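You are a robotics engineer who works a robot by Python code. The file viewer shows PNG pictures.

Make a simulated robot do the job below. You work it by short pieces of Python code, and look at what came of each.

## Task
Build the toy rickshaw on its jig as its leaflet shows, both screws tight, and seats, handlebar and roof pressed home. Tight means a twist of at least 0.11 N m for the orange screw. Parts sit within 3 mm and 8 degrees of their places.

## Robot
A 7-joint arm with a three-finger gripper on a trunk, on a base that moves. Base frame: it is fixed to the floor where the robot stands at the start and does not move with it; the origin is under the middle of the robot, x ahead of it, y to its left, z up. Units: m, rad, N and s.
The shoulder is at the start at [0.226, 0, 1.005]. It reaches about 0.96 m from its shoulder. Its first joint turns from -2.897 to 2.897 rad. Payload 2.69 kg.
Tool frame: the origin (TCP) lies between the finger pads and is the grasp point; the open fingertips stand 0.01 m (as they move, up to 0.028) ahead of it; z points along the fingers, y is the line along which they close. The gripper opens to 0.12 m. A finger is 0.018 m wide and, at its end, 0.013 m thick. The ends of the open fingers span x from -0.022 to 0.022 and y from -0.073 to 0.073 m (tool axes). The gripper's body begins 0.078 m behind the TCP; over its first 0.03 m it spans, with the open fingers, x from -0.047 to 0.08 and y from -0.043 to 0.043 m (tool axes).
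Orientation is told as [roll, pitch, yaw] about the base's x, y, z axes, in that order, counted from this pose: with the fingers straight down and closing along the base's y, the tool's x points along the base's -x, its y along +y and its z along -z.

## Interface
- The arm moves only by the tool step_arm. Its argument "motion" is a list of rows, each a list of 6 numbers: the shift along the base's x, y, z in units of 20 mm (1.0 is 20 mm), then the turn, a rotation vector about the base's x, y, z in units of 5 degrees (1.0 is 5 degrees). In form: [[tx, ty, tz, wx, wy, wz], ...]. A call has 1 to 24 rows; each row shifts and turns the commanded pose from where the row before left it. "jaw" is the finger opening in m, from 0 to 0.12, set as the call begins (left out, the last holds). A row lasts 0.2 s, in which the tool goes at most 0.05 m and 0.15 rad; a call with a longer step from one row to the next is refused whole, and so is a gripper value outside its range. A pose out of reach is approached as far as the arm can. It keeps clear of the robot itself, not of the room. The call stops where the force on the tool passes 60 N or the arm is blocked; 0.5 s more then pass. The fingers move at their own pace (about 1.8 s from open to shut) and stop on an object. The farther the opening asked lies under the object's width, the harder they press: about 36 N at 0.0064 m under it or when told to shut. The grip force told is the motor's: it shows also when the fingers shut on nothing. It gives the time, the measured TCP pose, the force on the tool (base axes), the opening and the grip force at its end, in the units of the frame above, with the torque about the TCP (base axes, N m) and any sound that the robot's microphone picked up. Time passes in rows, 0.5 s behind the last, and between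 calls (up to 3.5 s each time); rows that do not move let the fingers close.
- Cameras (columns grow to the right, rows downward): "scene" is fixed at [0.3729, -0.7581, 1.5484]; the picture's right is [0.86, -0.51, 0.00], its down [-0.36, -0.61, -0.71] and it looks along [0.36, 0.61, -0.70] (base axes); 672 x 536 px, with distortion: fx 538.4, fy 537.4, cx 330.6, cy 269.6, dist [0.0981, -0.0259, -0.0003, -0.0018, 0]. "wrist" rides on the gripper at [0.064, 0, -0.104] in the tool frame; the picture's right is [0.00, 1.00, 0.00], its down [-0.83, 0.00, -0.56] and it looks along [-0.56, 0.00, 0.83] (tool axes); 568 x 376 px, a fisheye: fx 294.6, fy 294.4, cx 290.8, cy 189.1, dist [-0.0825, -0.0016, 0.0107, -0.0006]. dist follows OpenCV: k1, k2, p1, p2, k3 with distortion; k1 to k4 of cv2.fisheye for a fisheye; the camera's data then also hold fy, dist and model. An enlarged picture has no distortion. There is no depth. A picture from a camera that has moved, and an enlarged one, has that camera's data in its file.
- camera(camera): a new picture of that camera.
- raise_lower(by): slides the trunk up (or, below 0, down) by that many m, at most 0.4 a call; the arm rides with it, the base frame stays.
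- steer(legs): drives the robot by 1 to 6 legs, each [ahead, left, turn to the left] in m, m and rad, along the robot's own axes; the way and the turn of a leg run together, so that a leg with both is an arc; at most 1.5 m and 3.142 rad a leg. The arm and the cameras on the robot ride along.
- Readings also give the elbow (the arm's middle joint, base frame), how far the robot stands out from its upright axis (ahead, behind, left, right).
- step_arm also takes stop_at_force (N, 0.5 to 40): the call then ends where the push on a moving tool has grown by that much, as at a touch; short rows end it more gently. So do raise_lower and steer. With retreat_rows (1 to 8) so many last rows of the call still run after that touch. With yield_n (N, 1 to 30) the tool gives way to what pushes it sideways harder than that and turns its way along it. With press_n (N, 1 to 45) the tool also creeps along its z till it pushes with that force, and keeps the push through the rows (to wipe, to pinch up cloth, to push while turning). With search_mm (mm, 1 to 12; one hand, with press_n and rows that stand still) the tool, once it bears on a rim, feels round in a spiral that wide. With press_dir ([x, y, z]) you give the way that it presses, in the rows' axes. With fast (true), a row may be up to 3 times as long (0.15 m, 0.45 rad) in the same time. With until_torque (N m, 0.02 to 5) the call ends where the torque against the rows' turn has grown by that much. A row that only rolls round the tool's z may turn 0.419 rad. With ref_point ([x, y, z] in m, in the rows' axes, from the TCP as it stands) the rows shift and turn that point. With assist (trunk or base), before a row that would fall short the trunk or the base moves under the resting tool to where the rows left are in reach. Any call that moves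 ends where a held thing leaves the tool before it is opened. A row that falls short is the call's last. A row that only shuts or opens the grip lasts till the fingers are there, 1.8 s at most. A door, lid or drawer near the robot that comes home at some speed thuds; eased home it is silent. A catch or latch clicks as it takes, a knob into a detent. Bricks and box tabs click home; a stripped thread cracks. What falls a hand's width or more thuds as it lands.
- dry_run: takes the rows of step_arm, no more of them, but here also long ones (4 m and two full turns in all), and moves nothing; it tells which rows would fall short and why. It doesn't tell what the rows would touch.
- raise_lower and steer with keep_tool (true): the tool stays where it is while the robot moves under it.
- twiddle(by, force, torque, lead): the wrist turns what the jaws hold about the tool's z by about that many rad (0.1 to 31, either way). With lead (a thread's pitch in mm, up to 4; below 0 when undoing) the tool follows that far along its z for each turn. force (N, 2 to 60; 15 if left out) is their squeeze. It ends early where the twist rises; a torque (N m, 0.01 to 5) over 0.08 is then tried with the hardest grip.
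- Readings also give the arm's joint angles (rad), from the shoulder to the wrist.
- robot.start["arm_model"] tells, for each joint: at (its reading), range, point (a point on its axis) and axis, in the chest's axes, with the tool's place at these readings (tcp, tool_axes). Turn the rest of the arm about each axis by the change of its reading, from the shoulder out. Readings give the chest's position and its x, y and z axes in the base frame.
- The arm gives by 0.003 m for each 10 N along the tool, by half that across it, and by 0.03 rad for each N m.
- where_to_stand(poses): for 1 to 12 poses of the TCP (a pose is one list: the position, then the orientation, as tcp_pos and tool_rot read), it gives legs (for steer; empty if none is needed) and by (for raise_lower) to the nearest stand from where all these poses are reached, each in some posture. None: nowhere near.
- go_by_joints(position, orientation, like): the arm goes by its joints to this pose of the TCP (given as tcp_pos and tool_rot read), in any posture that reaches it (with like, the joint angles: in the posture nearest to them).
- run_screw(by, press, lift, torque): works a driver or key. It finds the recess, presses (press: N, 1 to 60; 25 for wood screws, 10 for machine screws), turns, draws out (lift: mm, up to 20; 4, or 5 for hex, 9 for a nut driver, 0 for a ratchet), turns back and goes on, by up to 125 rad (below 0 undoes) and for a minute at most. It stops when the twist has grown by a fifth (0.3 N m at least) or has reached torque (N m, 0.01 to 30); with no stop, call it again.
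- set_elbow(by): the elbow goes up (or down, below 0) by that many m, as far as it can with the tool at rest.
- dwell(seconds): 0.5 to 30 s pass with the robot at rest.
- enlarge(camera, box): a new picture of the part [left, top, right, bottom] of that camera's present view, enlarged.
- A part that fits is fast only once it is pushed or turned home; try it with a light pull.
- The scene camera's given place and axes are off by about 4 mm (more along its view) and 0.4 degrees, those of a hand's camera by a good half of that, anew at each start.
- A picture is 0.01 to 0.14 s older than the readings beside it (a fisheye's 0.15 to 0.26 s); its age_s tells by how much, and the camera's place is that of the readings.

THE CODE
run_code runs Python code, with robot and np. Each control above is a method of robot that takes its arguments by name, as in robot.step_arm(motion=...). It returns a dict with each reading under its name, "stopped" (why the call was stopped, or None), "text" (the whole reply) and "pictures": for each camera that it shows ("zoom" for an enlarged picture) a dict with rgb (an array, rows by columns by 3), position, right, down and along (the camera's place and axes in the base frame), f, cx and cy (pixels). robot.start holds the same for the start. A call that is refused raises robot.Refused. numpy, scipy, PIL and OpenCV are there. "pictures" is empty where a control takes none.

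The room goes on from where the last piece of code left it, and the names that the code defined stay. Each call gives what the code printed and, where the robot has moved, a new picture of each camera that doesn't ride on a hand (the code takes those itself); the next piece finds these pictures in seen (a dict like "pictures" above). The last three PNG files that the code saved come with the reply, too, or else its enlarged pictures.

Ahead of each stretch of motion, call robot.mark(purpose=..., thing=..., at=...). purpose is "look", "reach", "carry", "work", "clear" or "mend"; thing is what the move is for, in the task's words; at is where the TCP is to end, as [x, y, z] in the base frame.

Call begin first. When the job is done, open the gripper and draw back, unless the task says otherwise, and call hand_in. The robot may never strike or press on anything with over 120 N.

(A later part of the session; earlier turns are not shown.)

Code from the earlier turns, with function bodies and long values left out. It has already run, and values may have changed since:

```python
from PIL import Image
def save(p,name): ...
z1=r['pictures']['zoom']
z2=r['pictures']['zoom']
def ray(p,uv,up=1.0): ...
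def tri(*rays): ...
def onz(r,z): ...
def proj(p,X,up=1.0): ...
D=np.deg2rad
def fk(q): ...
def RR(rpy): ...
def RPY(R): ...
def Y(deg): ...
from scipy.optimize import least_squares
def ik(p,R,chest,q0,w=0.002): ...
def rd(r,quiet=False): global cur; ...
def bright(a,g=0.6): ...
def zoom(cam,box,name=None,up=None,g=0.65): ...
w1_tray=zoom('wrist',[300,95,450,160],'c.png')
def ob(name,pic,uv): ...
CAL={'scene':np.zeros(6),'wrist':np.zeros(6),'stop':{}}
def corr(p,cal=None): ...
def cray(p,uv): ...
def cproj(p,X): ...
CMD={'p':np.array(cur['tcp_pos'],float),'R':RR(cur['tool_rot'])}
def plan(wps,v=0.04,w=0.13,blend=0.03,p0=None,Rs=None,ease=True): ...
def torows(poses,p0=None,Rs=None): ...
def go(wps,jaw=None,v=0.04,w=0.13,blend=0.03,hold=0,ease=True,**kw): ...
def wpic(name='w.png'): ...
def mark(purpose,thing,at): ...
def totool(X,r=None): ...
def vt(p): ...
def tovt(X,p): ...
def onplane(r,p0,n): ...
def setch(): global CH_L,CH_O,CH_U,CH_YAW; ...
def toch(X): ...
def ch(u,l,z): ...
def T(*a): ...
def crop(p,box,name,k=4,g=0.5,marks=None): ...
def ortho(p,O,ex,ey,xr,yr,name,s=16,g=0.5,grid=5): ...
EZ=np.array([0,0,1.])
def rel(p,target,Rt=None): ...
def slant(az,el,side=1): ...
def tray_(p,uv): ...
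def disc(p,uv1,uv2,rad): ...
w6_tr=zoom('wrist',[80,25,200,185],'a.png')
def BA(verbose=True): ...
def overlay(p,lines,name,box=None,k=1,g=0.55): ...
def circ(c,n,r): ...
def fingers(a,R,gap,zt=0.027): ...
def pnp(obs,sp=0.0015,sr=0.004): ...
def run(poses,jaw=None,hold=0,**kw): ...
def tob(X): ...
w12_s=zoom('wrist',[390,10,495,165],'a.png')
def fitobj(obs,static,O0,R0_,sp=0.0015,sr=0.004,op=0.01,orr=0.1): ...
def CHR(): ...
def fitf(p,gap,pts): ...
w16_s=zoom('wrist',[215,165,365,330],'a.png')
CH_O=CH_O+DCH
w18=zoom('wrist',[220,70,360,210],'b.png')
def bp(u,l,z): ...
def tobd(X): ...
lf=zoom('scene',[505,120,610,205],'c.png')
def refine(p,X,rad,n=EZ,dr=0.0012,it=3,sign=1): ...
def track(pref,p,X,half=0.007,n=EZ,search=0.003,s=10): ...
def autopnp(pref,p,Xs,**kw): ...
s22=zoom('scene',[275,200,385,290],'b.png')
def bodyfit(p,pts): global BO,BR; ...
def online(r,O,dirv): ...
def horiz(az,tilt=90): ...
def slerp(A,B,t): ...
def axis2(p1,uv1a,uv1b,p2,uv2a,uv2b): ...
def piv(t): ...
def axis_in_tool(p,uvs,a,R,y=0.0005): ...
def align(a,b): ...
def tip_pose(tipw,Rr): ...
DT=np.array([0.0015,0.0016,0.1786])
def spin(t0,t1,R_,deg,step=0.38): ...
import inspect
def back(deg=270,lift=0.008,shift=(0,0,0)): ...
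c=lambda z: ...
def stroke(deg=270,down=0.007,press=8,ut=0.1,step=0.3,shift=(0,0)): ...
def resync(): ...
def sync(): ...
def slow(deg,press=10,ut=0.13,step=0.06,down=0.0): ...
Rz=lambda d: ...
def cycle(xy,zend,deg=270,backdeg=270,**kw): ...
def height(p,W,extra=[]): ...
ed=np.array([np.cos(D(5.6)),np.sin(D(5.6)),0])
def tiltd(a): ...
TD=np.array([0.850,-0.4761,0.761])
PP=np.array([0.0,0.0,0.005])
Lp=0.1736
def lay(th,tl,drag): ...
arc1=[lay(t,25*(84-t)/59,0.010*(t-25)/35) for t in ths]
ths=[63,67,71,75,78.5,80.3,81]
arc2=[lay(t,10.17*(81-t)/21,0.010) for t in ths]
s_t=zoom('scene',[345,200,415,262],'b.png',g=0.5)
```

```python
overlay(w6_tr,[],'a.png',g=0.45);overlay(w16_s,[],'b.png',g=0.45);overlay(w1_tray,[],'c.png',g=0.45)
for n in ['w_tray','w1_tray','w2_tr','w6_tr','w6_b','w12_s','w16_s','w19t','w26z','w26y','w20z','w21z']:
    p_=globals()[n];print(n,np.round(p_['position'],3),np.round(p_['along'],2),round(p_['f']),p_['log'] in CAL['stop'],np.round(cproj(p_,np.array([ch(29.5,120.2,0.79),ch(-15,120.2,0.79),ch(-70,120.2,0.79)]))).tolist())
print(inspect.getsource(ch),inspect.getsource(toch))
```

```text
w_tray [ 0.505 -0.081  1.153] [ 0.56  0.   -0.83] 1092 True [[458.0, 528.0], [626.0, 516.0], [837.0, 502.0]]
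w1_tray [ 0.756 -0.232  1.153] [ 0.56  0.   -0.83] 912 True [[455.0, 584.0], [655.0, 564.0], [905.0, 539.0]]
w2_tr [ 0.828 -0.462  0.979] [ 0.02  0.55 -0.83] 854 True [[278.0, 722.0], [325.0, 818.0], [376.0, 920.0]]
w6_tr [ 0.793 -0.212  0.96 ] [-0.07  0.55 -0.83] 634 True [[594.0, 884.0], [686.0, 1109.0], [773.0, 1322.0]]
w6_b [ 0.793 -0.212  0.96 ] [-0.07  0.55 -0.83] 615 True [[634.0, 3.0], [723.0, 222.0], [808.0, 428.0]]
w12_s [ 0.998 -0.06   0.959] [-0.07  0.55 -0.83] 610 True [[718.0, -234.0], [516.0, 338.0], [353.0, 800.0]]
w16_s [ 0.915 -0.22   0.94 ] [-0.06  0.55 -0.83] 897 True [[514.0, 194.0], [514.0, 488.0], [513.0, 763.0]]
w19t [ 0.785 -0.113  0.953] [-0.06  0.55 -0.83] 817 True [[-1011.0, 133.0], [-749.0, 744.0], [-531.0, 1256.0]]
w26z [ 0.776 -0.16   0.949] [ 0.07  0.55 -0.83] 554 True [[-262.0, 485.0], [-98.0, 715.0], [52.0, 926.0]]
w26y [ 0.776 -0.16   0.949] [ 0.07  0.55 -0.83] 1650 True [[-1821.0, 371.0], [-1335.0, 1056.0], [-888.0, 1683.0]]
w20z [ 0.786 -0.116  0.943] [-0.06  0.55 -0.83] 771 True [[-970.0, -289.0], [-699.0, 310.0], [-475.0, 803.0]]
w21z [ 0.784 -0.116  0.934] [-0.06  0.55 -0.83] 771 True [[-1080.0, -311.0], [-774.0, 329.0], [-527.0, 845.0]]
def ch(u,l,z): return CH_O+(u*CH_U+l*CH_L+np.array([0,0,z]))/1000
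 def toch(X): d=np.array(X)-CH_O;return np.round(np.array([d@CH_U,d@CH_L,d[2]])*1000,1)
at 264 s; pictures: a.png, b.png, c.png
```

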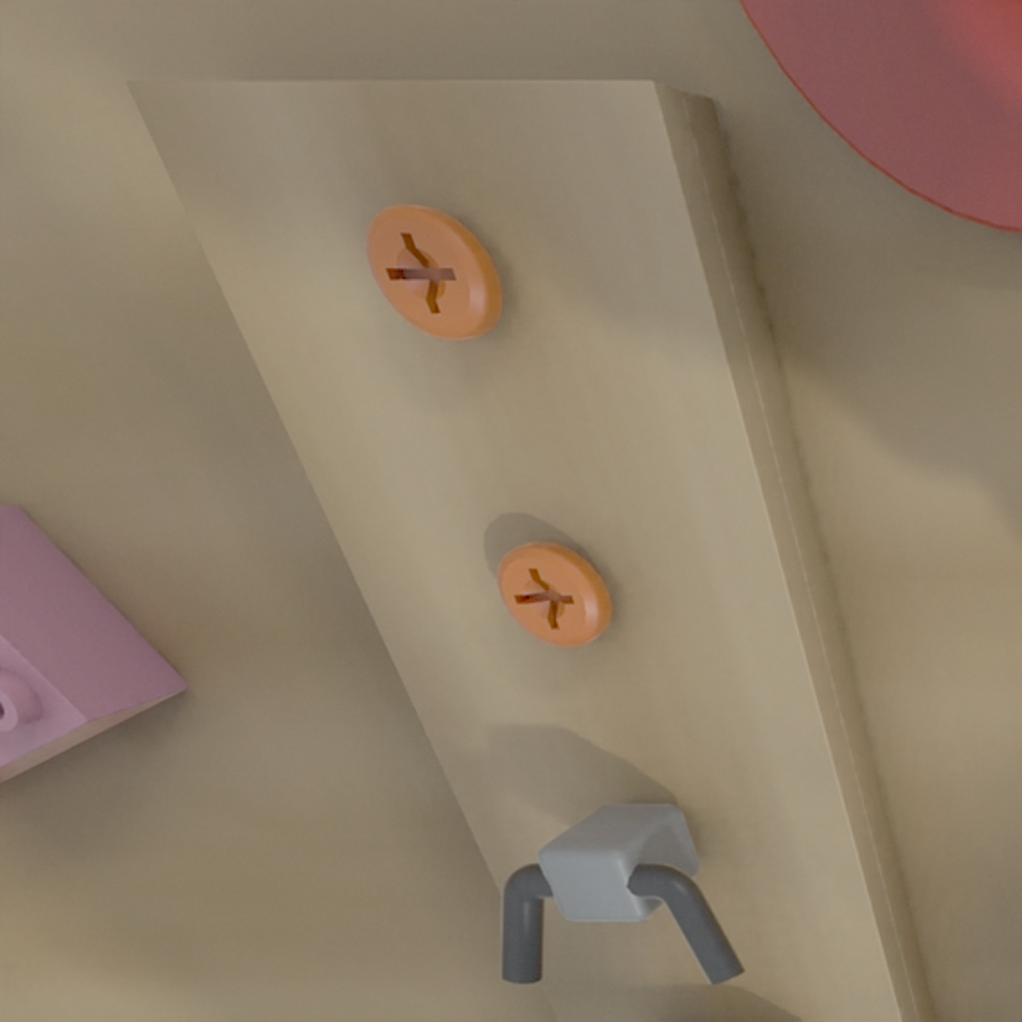

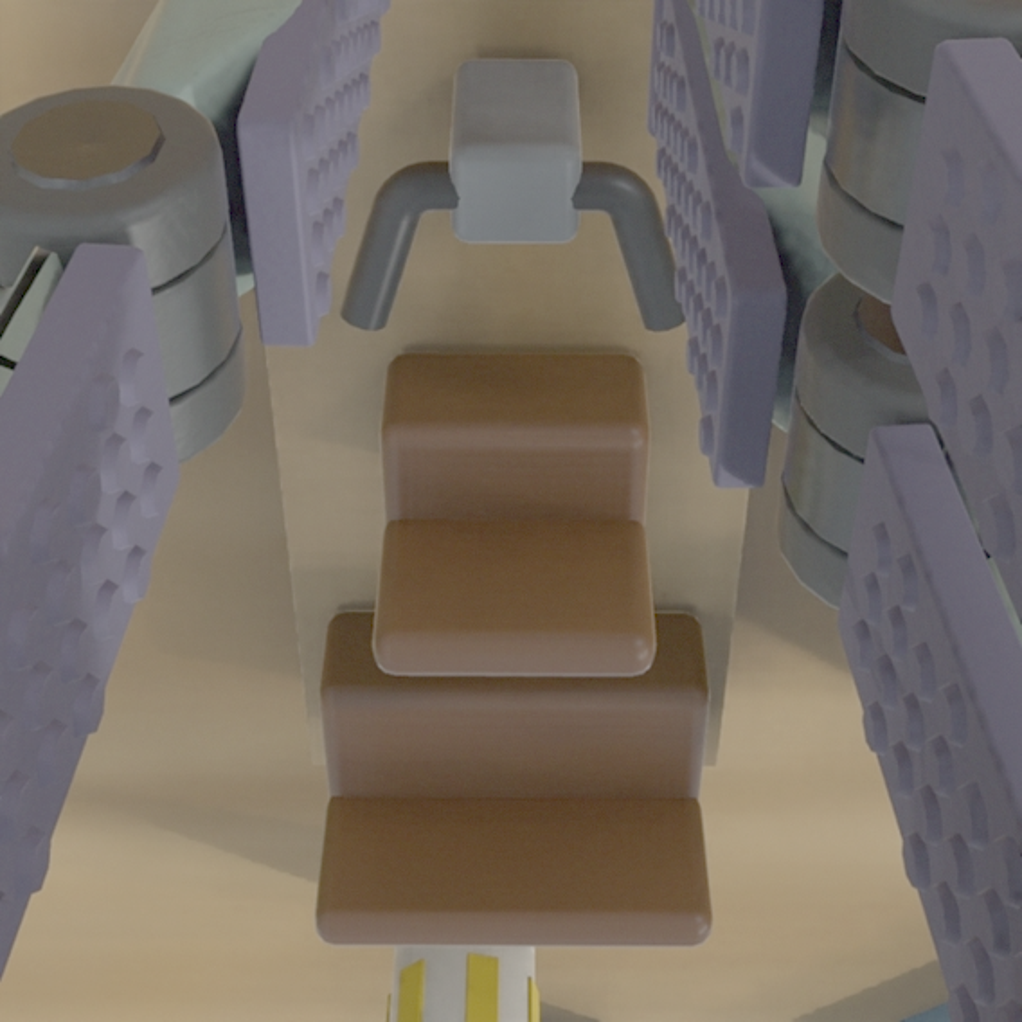

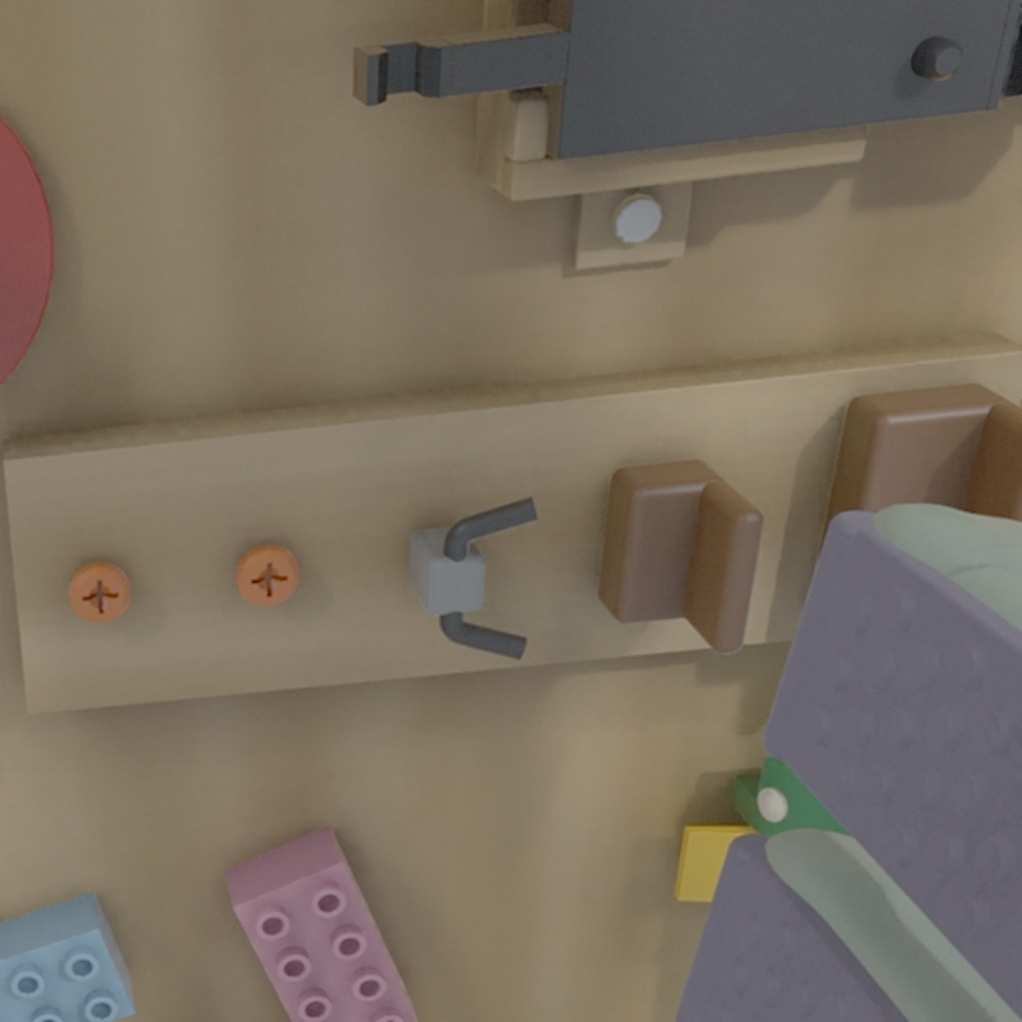

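```python
from scipy.spatial import ConvexHull
import itertools
_g=np.arange(300)+.5;_ph=np.arccos(1-2*_g/300);_th=np.pi*(1+5**.5)*_g
SPH=np.stack([np.cos(_th)*np.sin(_ph),np.sin(_th)*np.sin(_ph),np.cos(_ph)],1)
def rbox(u0,u1,l0,l1,z0,z1,r):
    c=np.array(list(itertools.product([u0+r,u1-r],[l0+r,l1-r],[z0+r,z1-r])))
    return (c[:,None,:]+r*SPH[None]).reshape(-1,3)
CHM=np.stack([CH_U,CH_L,EZ],1)
def sil(p,pts,O=None,M=None):
    O=CH_O if O is None else O;M=CHM if M is None else M
    uv=cproj(p,O+pts@M.T/1000);return ConvexHull(uv)
def sdist(h,uvs): return (np.array(uvs,float)@h.equations[:,:2].T+h.equations[:,2]).max(1)
def silline(p,pts,O=None,M=None):
    O=CH_O if O is None else O;M=CHM if M is None else M
    h=sil(p,pts,O,M);v=np.r_[h.vertices,h.vertices[0]];return O+pts[v]@M.T/1000
def seatparts(x):
    u0,d,lc,w,z0,h,t,H,r=x
    return rbox(u0,u0+d,lc-w/2,lc+w/2,z0,z0+h,r),rbox(u0,u0+t,lc-w/2,lc+w/2,z0+h-3,z0+H,r)
def fitseat(x0,obs,crease):
    def f(x):
        P_=seatparts(x);res=[sdist(sil(p,P_[i]),uv) for p,i,uv in obs]
        for p,uv in crease:
            a,b=cproj(p,np.array([ch(x[0]+x[6],100,x[4]+x[5]),ch(x[0]+x[6],140,x[4]+x[5])]));n=np.array([-(b-a)[1],(b-a)[0]]);n/=np.linalg.norm(n);res.append([(np.array(uv)-a)@n])
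        return np.r_[np.concatenate(res),(x[4]-777)/0.5,(x[8]-2.2)/0.5]
    s=least_squares(f,x0,diff_step=None,loss='soft_l1');print(np.round(s.x,2),np.round(s.fun,1));return s.x
BEN=fitseat([-83,26,120.2,54,777,14,6,36,2.2],[(s_t,0,[(142,380),(197,461),(300,484),(430,417),(519.5,330),(475,263)]),(s_t,1,[(145,300),(200,217),(360,139.5),(433,180),(424,119)]),(w16_s,0,[(355,613),(675,613),(321,685),(709,685)]),(w16_s,1,[(317,920),(711,920),(500,945)])],[(w16_s,(500,797)),(s_t,(300,291))])
SEA=fitseat([-25,20,120.2,32,777,14,6,36,2.2],[(s_t,0,[(435,555),(474,621),(597,613),(678,535),(650,475)]),(s_t,1,[(442,470),(525,373),(623,400)]),(w16_s,0,[(500,355),(383,430),(648,430)]),(w16_s,1,[(374,655),(655,655),(500,675)]),(w1_tray,0,[(606,535),(660,463),(650,620)]),(w1_tray,1,[(753,580)])],[(w16_s,(500,519)),(s_t,(540,489))])
def fh(x):
    B=rbox(x[0]-x[1]/2,x[0]+x[1]/2,x[2]-x[3]/2,x[2]+x[3]/2,x[4],x[4]+x[5],x[6])
    return np.r_[sdist(sil(s_t,B),[(716,730),(738,768),(797,771),(833,700),(811,641),(753,637)]),sdist(sil(w16_s,B),[(515,59),(450,150),(581,150),(515,242)]),sdist(sil(w6_tr,B),[(645,804),(600,920),(575,826),(690,840)]),(x[4]-777)/.5,(x[6]-2)/.5]
s=least_squares(fh,[29.5,13,120.2,14,777,20,2],loss='soft_l1');HB=s.x;print(np.round(HB,2),np.round(s.fun,1))
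print('grip ends',toch(T((s_t,(623,642)),(w16_s,(662,322)),(w1_tray,(533,509)))[0]),toch(T((s_t,(793,548)),(w16_s,(363,321)),(w1_tray,(523,648)))[0]))
print('elbows',toch(T((s_t,(718,699)),(w16_s,(620,188)),(w1_tray,(460,531)))[0]),toch(T((s_t,(836,632)),(w16_s,(408,188)),(w1_tray,(453,630)))[0]))
HBB=rbox(HB[0]-HB[1]/2,HB[0]+HB[1]/2,HB[2]-HB[3]/2,HB[2]+HB[3]/2,HB[4],HB[4]+HB[5],HB[6])
for p_,n in ((s_t,'a.png'),(w12_s,'b.png')):
    overlay(p_,[silline(p_,q) for q in seatparts(BEN)+seatparts(SEA)+(HBB,)],n,g=0.5)
overlay(lf,[],'c.png',g=0.8)
```

```text
[ 143.98  189.14   65.67   53.43  803.   -623.95  188.93   73.73  -15.14] [  616.6   581.8   495.8   349.9   236.9   270.1   588.    542.4   391.8   314.8   330.4  -224.1    95.7  -255.5   132.3  -343.3    48.9  -158.8  -983.3
 -1923.4    52.    -34.7]
[ 278.58  229.55  -67.17  210.1   791.45 -514.05  149.38   85.67    1.69] [   77.8    33.3   -88.5  -162.6  -129.6    78.      3.6   -96.4   212.9   111.5   372.    218.9   492.4   346.1     5.    -47.2    99.3   253.4  -606.2
 -2205.     28.9    -1. ]
[ 263.09  165.52 -111.89   80.15  725.07   53.65 -100.45] [  83.6  105.7   78.9   -0.6  -40.8  -15.4  -32.4  -91.4   38.7    1.1 -153.5  -64.6  -80.6 -179.6 -103.9 -204.9]
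grip ends [ 13.5 103.4   2.3] [ 13.4 137.    2.9]
elbows [ 28.7 108.6  -1.3] [ 29.3 131.8   0.1]
code30:9: RuntimeWarning: invalid value encountered in cast
  else: cv2.polylines(a,[np.round(uv*16).astype(np.int32)],False,(255,0,0),1,cv2.LINE_AA,4)
at 264 s; pictures: a.png, b.png, c.png
```

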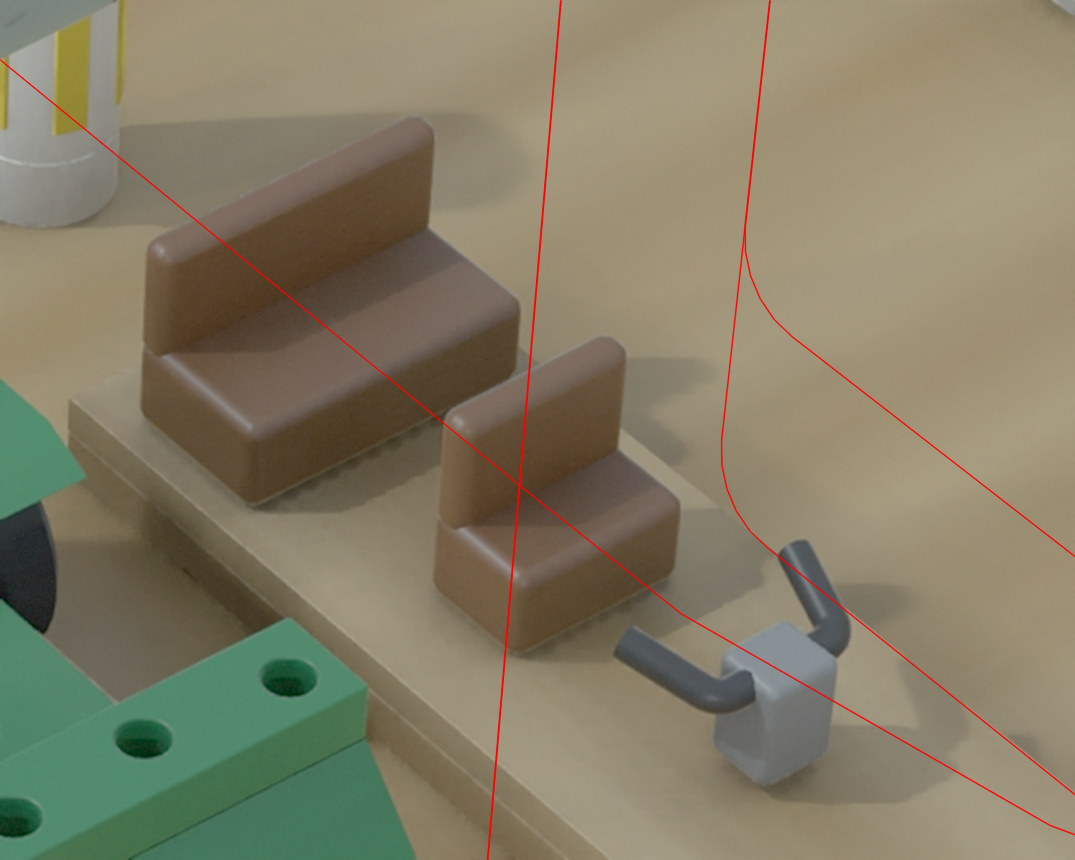

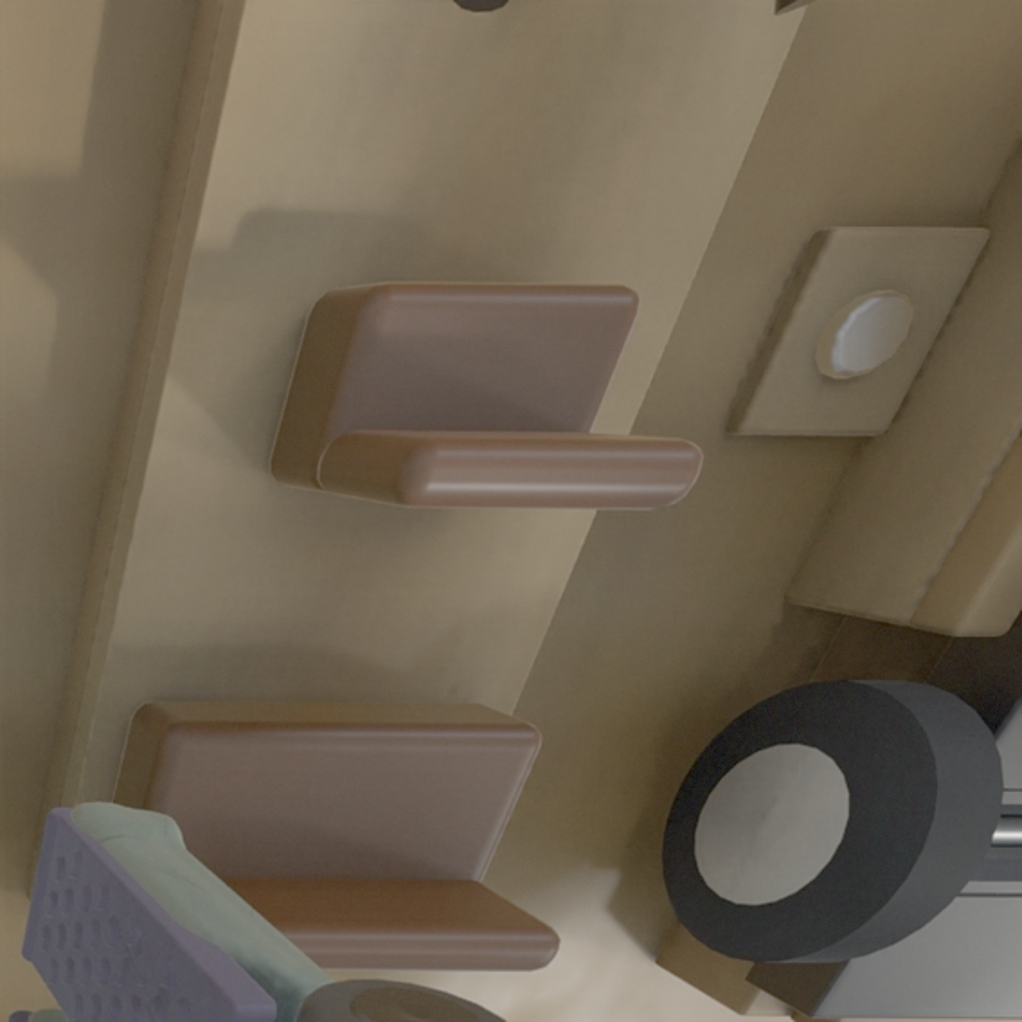

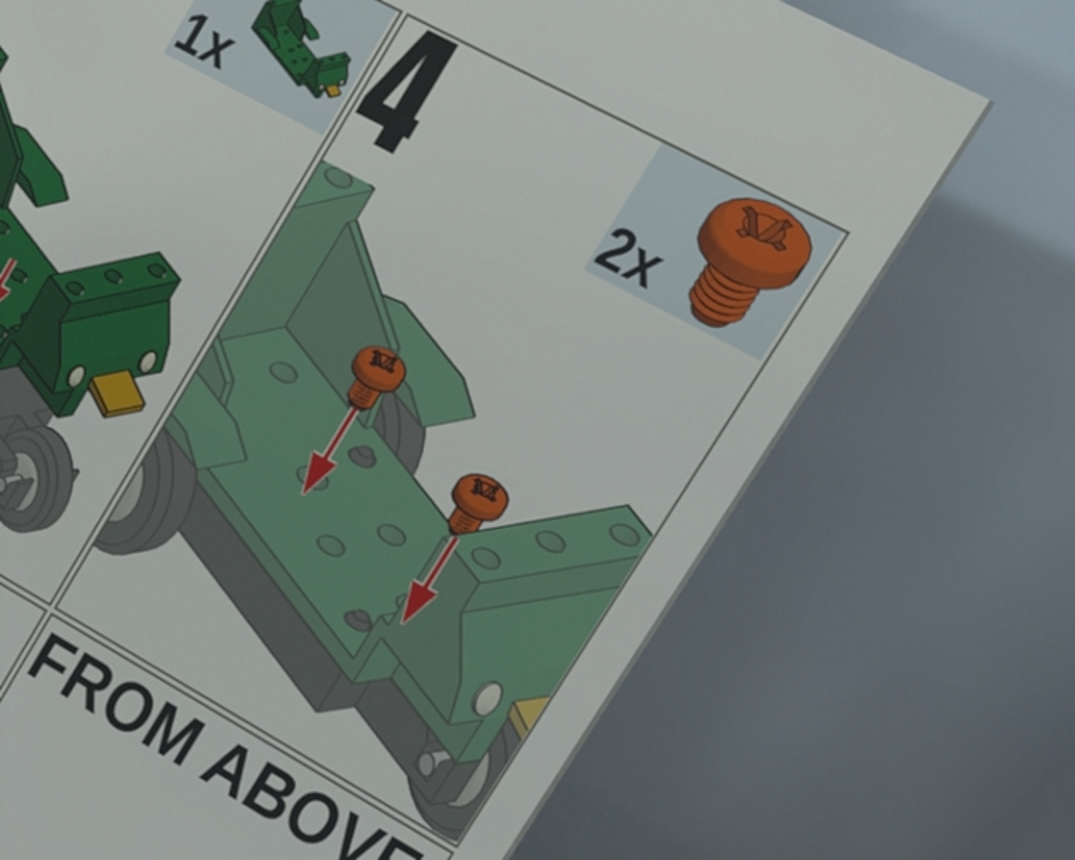

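```python
Z0=777-CH_O[2]*1000;print(CH_O,Z0)
def fitseat(x0,obs,crease):
    def f(x):
        P_=seatparts(x);res=[sdist(sil(p,P_[i]),uv) for p,i,uv in obs]
        for p,uv in crease:
            a,b=cproj(p,np.array([ch(x[0]+x[6],100,x[4]+x[5]),ch(x[0]+x[6],140,x[4]+x[5])]));n=np.array([-(b-a)[1],(b-a)[0]]);n/=np.linalg.norm(n);res.append([(np.array(uv)-a)@n])
        return np.r_[np.concatenate(res),(x[4]-Z0)/0.5,(x[8]-2.2)/0.5]
    s=least_squares(f,x0,loss='soft_l1');print(np.round(s.x,2),np.round(s.fun,1));return s.x
BEN=fitseat([-83,26,120.2,54,Z0,14,6,36,2.2],[(s_t,0,[(142,380),(197,461),(300,484),(430,417),(519.5,330),(475,263)]),(s_t,1,[(145,300),(200,217),(360,139.5),(433,180),(424,119)]),(w16_s,0,[(355,613),(675,613),(321,685),(709,685)]),(w16_s,1,[(317,920),(711,920),(500,945)]),(w12_s,0,[(300,702),(514,810),(122,760)]),(w12_s,1,[(450,969)])],[(w16_s,(500,797)),(s_t,(300,291)),(w12_s,(400,880))])
SEA=fitseat([-25,20,120.2,32,Z0,14,6,36,2.2],[(s_t,0,[(435,555),(474,621),(597,613),(678,535),(650,475)]),(s_t,1,[(442,470),(525,373),(623,400)]),(w16_s,0,[(500,355),(383,430),(648,430)]),(w16_s,1,[(374,655),(655,655),(500,675)]),(w1_tray,0,[(606,535),(660,463),(650,620)]),(w1_tray,1,[(753,580)]),(w12_s,0,[(500,283),(612,370),(290,390)]),(w12_s,1,[(550,508),(550,433)])],[(w16_s,(500,519)),(s_t,(540,489))])
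def fh(x):
    B=rbox(x[0]-x[1]/2,x[0]+x[1]/2,x[2]-x[3]/2,x[2]+x[3]/2,x[4],x[4]+x[5],x[6])
    return np.r_[sdist(sil(s_t,B),[(716,730),(738,768),(797,771),(833,700),(811,641),(753,637)]),sdist(sil(w16_s,B),[(515,59),(450,150),(581,150),(515,242)]),sdist(sil(w6_tr,B),[(645,804),(600,920),(575,826),(690,840)]),(x[4]-Z0)/.5,(x[6]-2)/.5]
s=least_squares(fh,[29.5,13,120.2,14,Z0,20,2],loss='soft_l1');HB=s.x;print(np.round(HB,2),np.round(s.fun,1))
HBB=rbox(HB[0]-HB[1]/2,HB[0]+HB[1]/2,HB[2]-HB[3]/2,HB[2]+HB[3]/2,HB[4],HB[4]+HB[5],HB[6])
overlay(s_t,[silline(s_t,q) for q in seatparts(BEN)+seatparts(SEA)+(HBB,)],'a.png',g=0.5)
Image.fromarray(z1['rgb']).resize((1344,1072),Image.LANCZOS).save('b.png');Image.fromarray(z2['rgb']).resize((1344,1072),Image.LANCZOS).save('c.png')
```

```text
[ 0.7823 -0.102   0.7971] -20.133427238058857
[-89.87  29.24 120.02  55.36 -19.19  16.37   6.34  36.16   2.11] [-0.4 -0.6  1.  -0.4 -0.3  0.  -0.4 -0.4  0.2  0.1  0.2 -1.5  0.2  0.1  0.8 -1.4 -0.5 -0.3  0.3  1.4  1.3  1.1  0.7  0.6 -0.9  1.9 -0.2]
[-31.32  21.79 120.11  33.69 -19.44  16.55   6.78  36.72   3.05] [-0.2  0.7  0.1  0.2  0.3 -0.8 -0.3  0.8 -1.  -2.4 -0.8  0.4  1.8  0.  -1.   0.1 -0.4 -0.9  0.9 -0.2  0.1  1.2 -0.2  0.3 -0.6  1.4  1.7]
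[ 29.57  13.19 120.14  14.01 -18.29  20.97   2.98] [-0.7  0.3  0.1  1.  -0.6 -0.  -0.1  0.1  0.7  0.5 -0.2 -0.  -0.4 -1.1  3.7  2. ]
at 264 s; pictures: a.png, b.png, c.png
```

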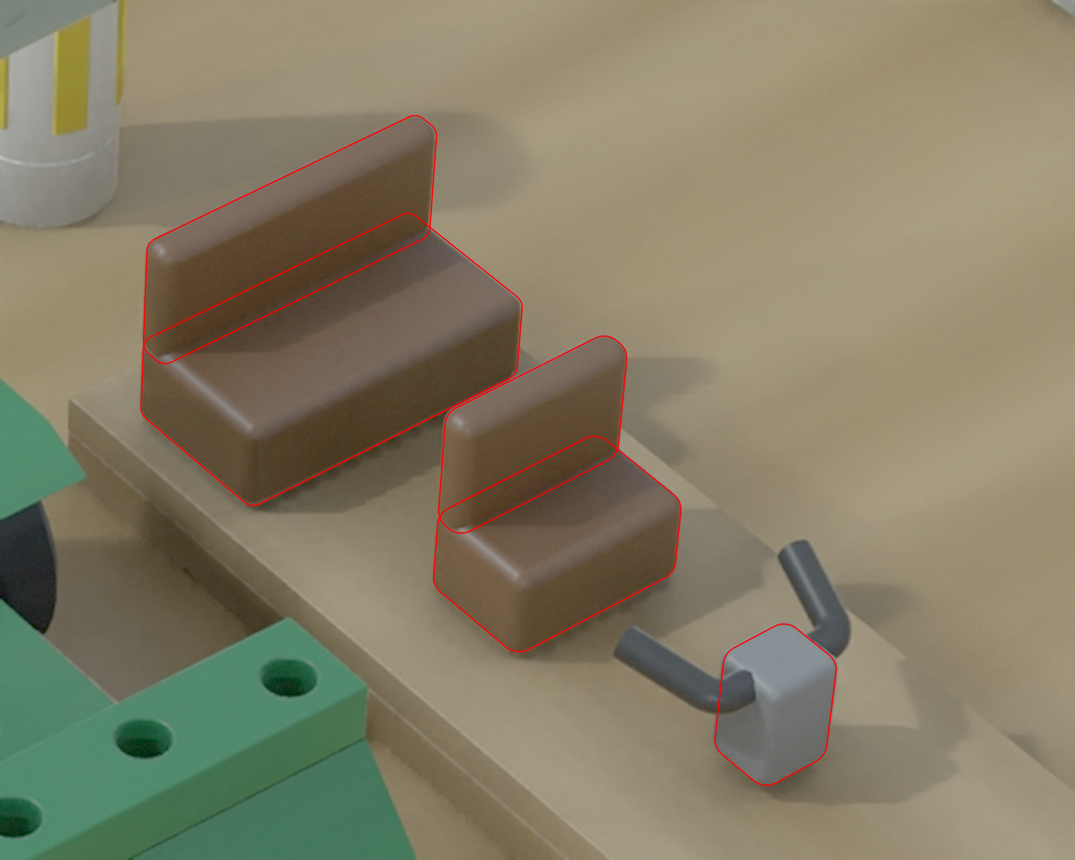

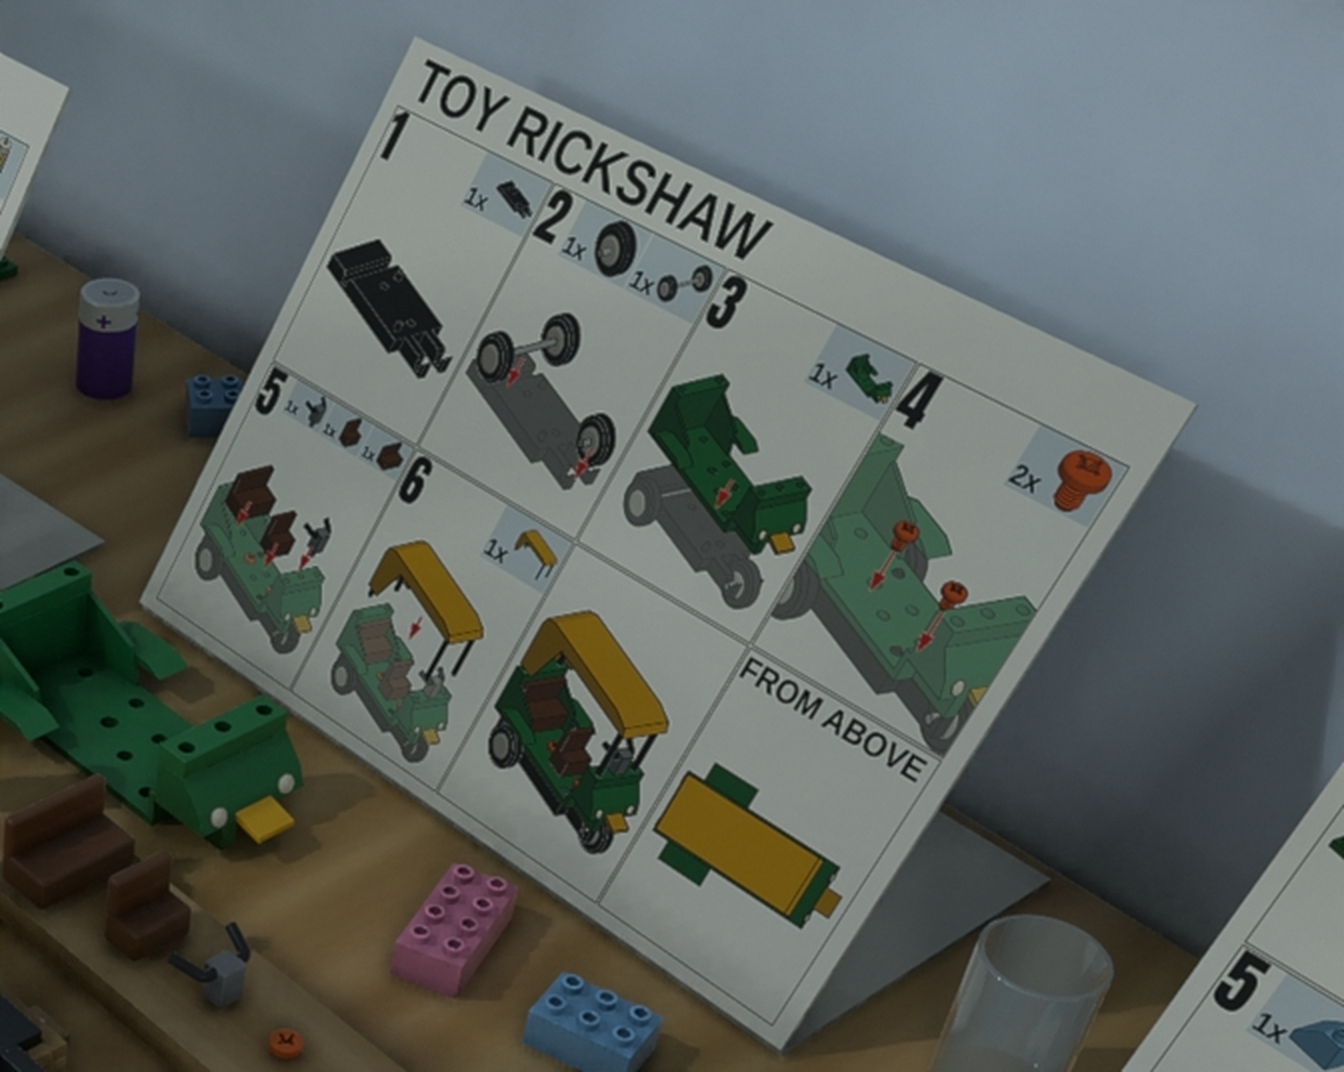

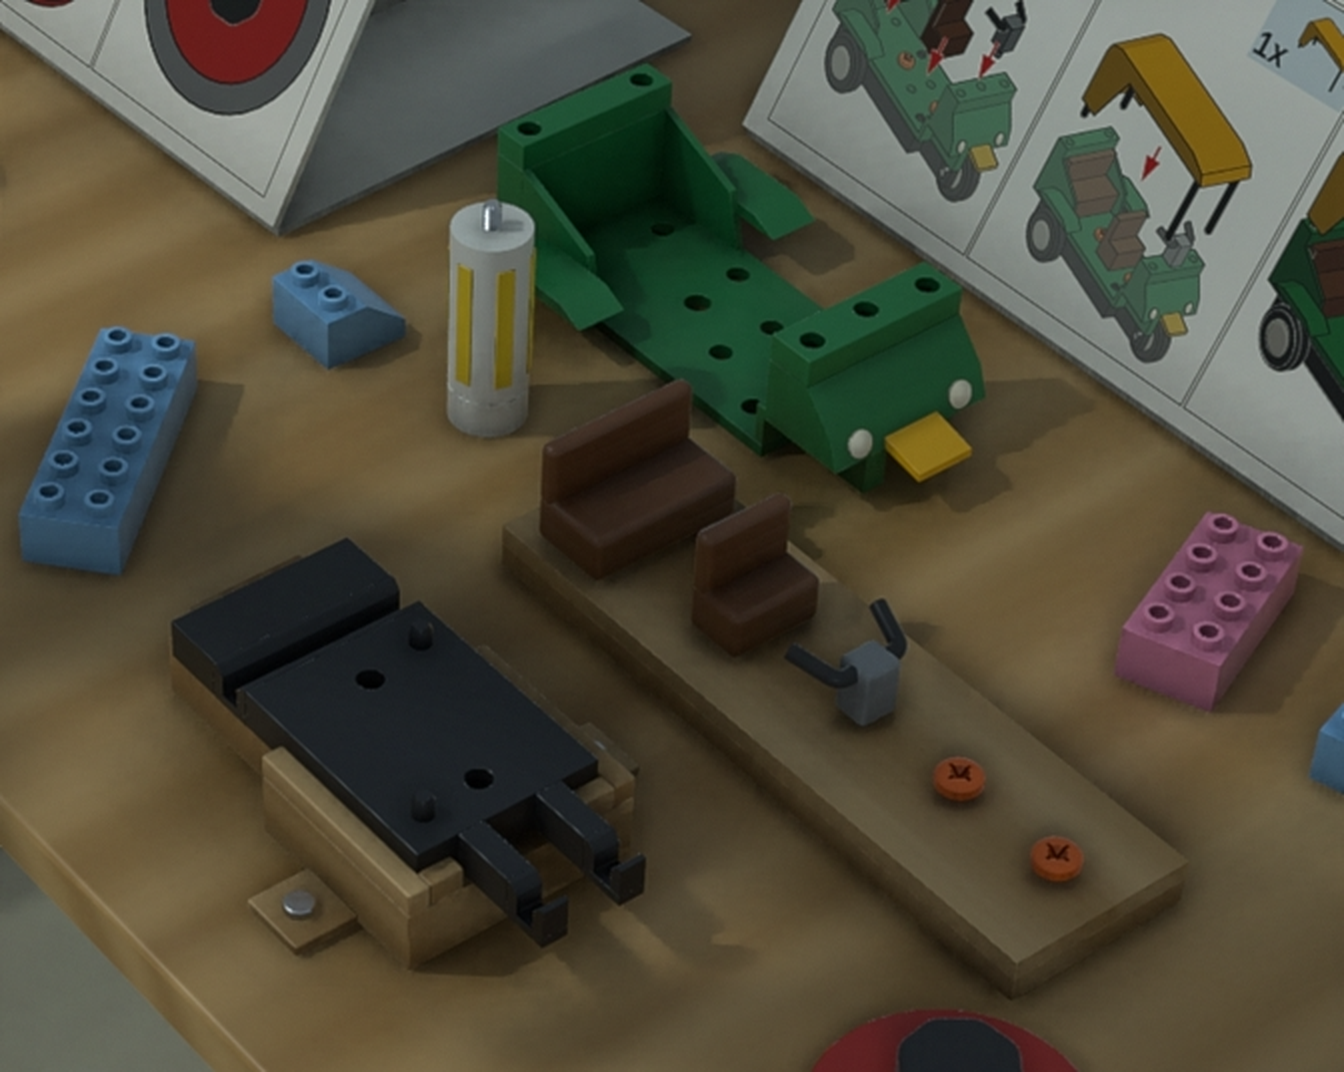

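```python
a_,R_=np.array(cur['tcp_pos']),RR(cur['tool_rot'])
sf=zoom('scene',[540,305,615,372],None)
A=ortho(sf,a_-R_[:,0]*0.009,R_[:,1],-R_[:,2],(-52,-15),(-32,35),None,s=13)
B=ortho(sf,a_-R_[:,0]*0.022,R_[:,1],-R_[:,2],(15,56),(-32,35),None,s=13)
Image.fromarray(np.hstack([A,B])).save('a.png')
overlay(s22,[],'b.png');overlay(w18,[],'c.png')
```

```text
at 264 s; pictures: a.png, b.png, c.png
```

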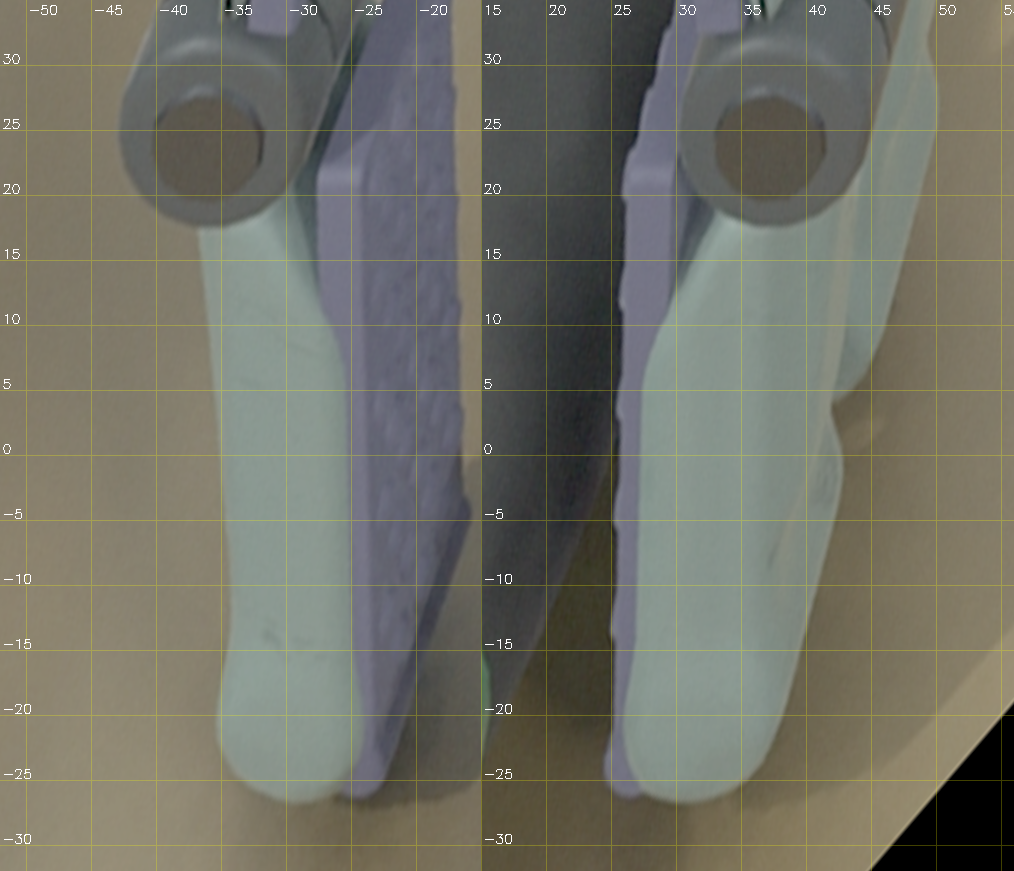

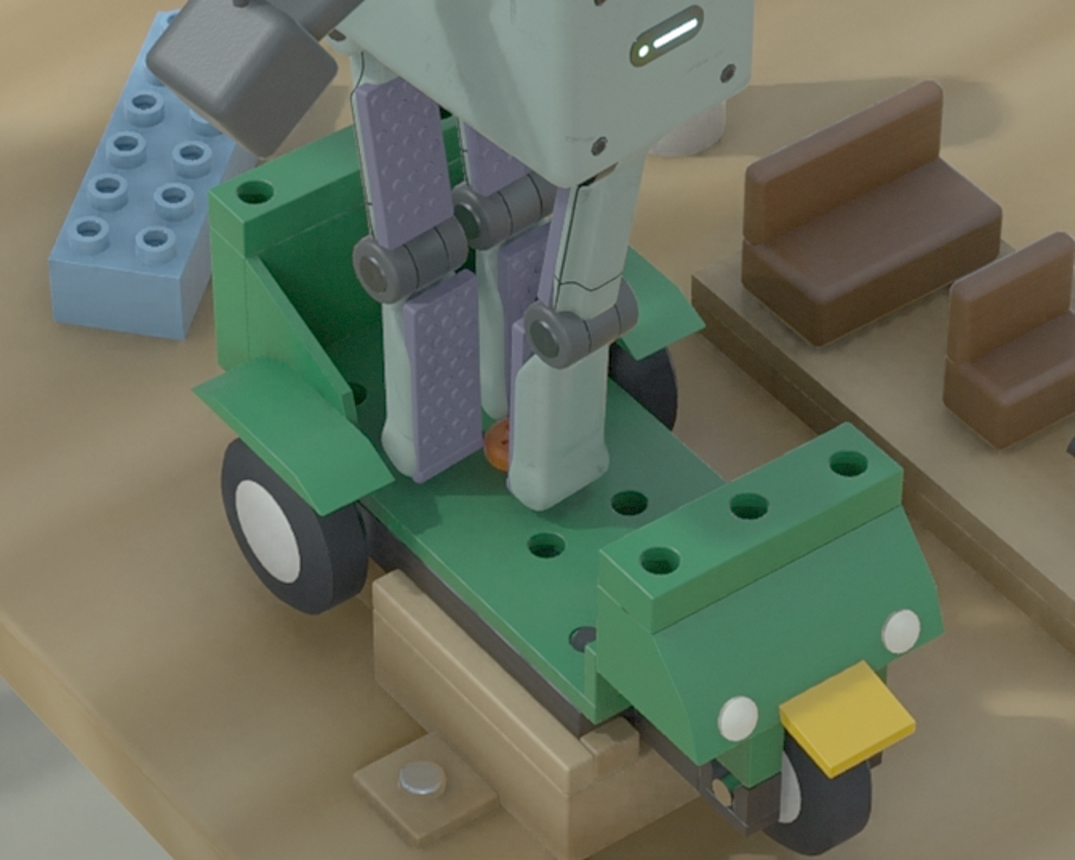

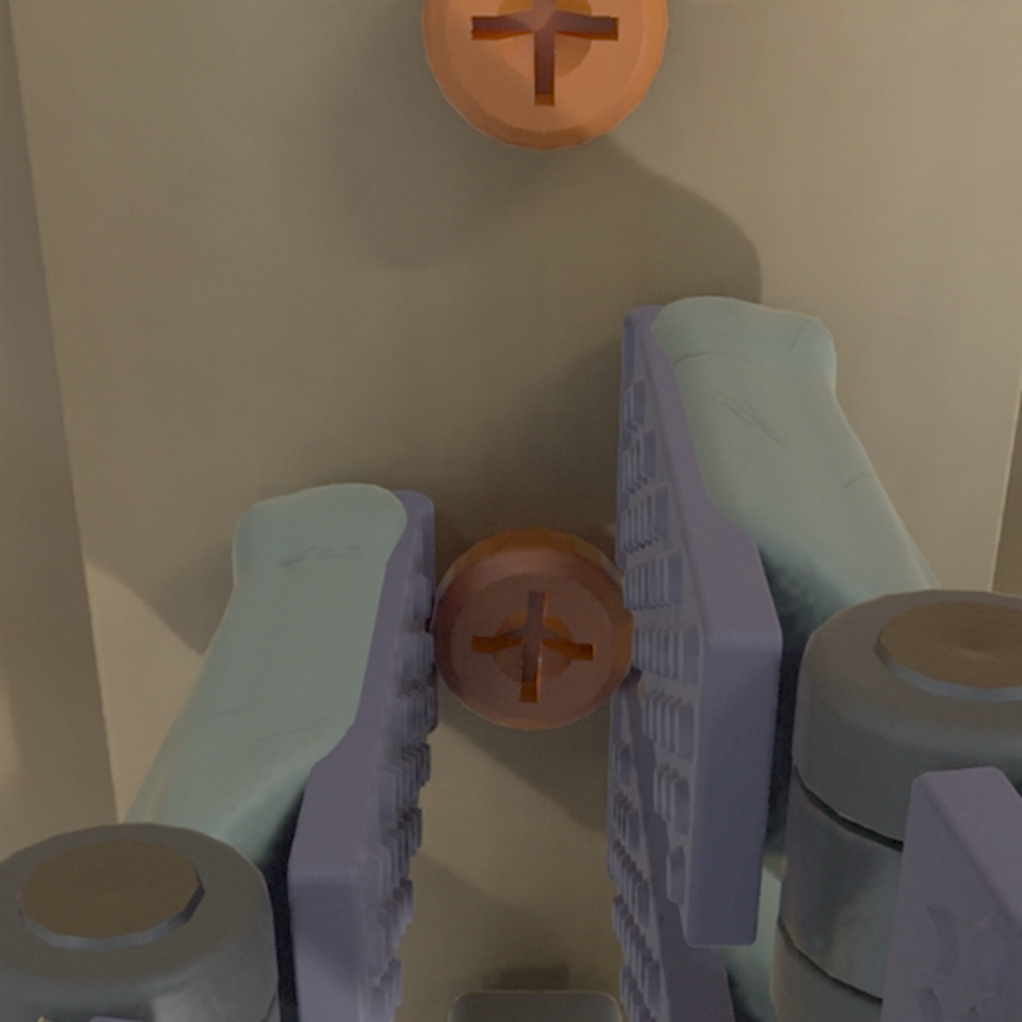

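```python
Rb=Y(180+CH_YAW);print(CH_YAW)
FC=np.array([0,0.0005,0])
GB=ch(BEN[0]+BEN[6]/2,120.1,BEN[4]+BEN[7]-7+26)-Rb@FC;print(GB)
mark('reach','bench seat',GB)
p0=CMD['p'].copy()
r=go([(p0+[0,0.0015,0.075],None,0.03),(GB+[0.015,-0.08,0.06],Rb),(GB+[-0.001,0,0.022],Rb,0.025)],v=0.045,hold=2)
w62=wpic('a.png');w62z=zoom('wrist',[200,70,380,250],'b.png');s62=zoom('scene',[335,180,405,242],'c.png',g=0.5)
```

```text
6.28579794808352
[ 0.8922 -0.0022  0.8331]
t 267.3 p [0.8933, -0.0042, 0.8562] rot [   0.4     0.23 -174.01] F [-0.3, 0.6, 0.2] M [-0.04, -0.01, -0.04] gap 0.0464 grip 0.1 q [-1.368, 1.784, 1.471, 1.998, 1.335, 1.566, -0.747] stop: None ['mean force: [0.05, 0.77, -0.07]', "joints allow a turn about the tool's z of: [3.665, -2.269]"]
   meas-cmd mm [ 2.1 -2.   1.1] deg [-0.37 -0.27 -0.29]
at 267 s; pictures: scene, a.png, b.png, c.png
```

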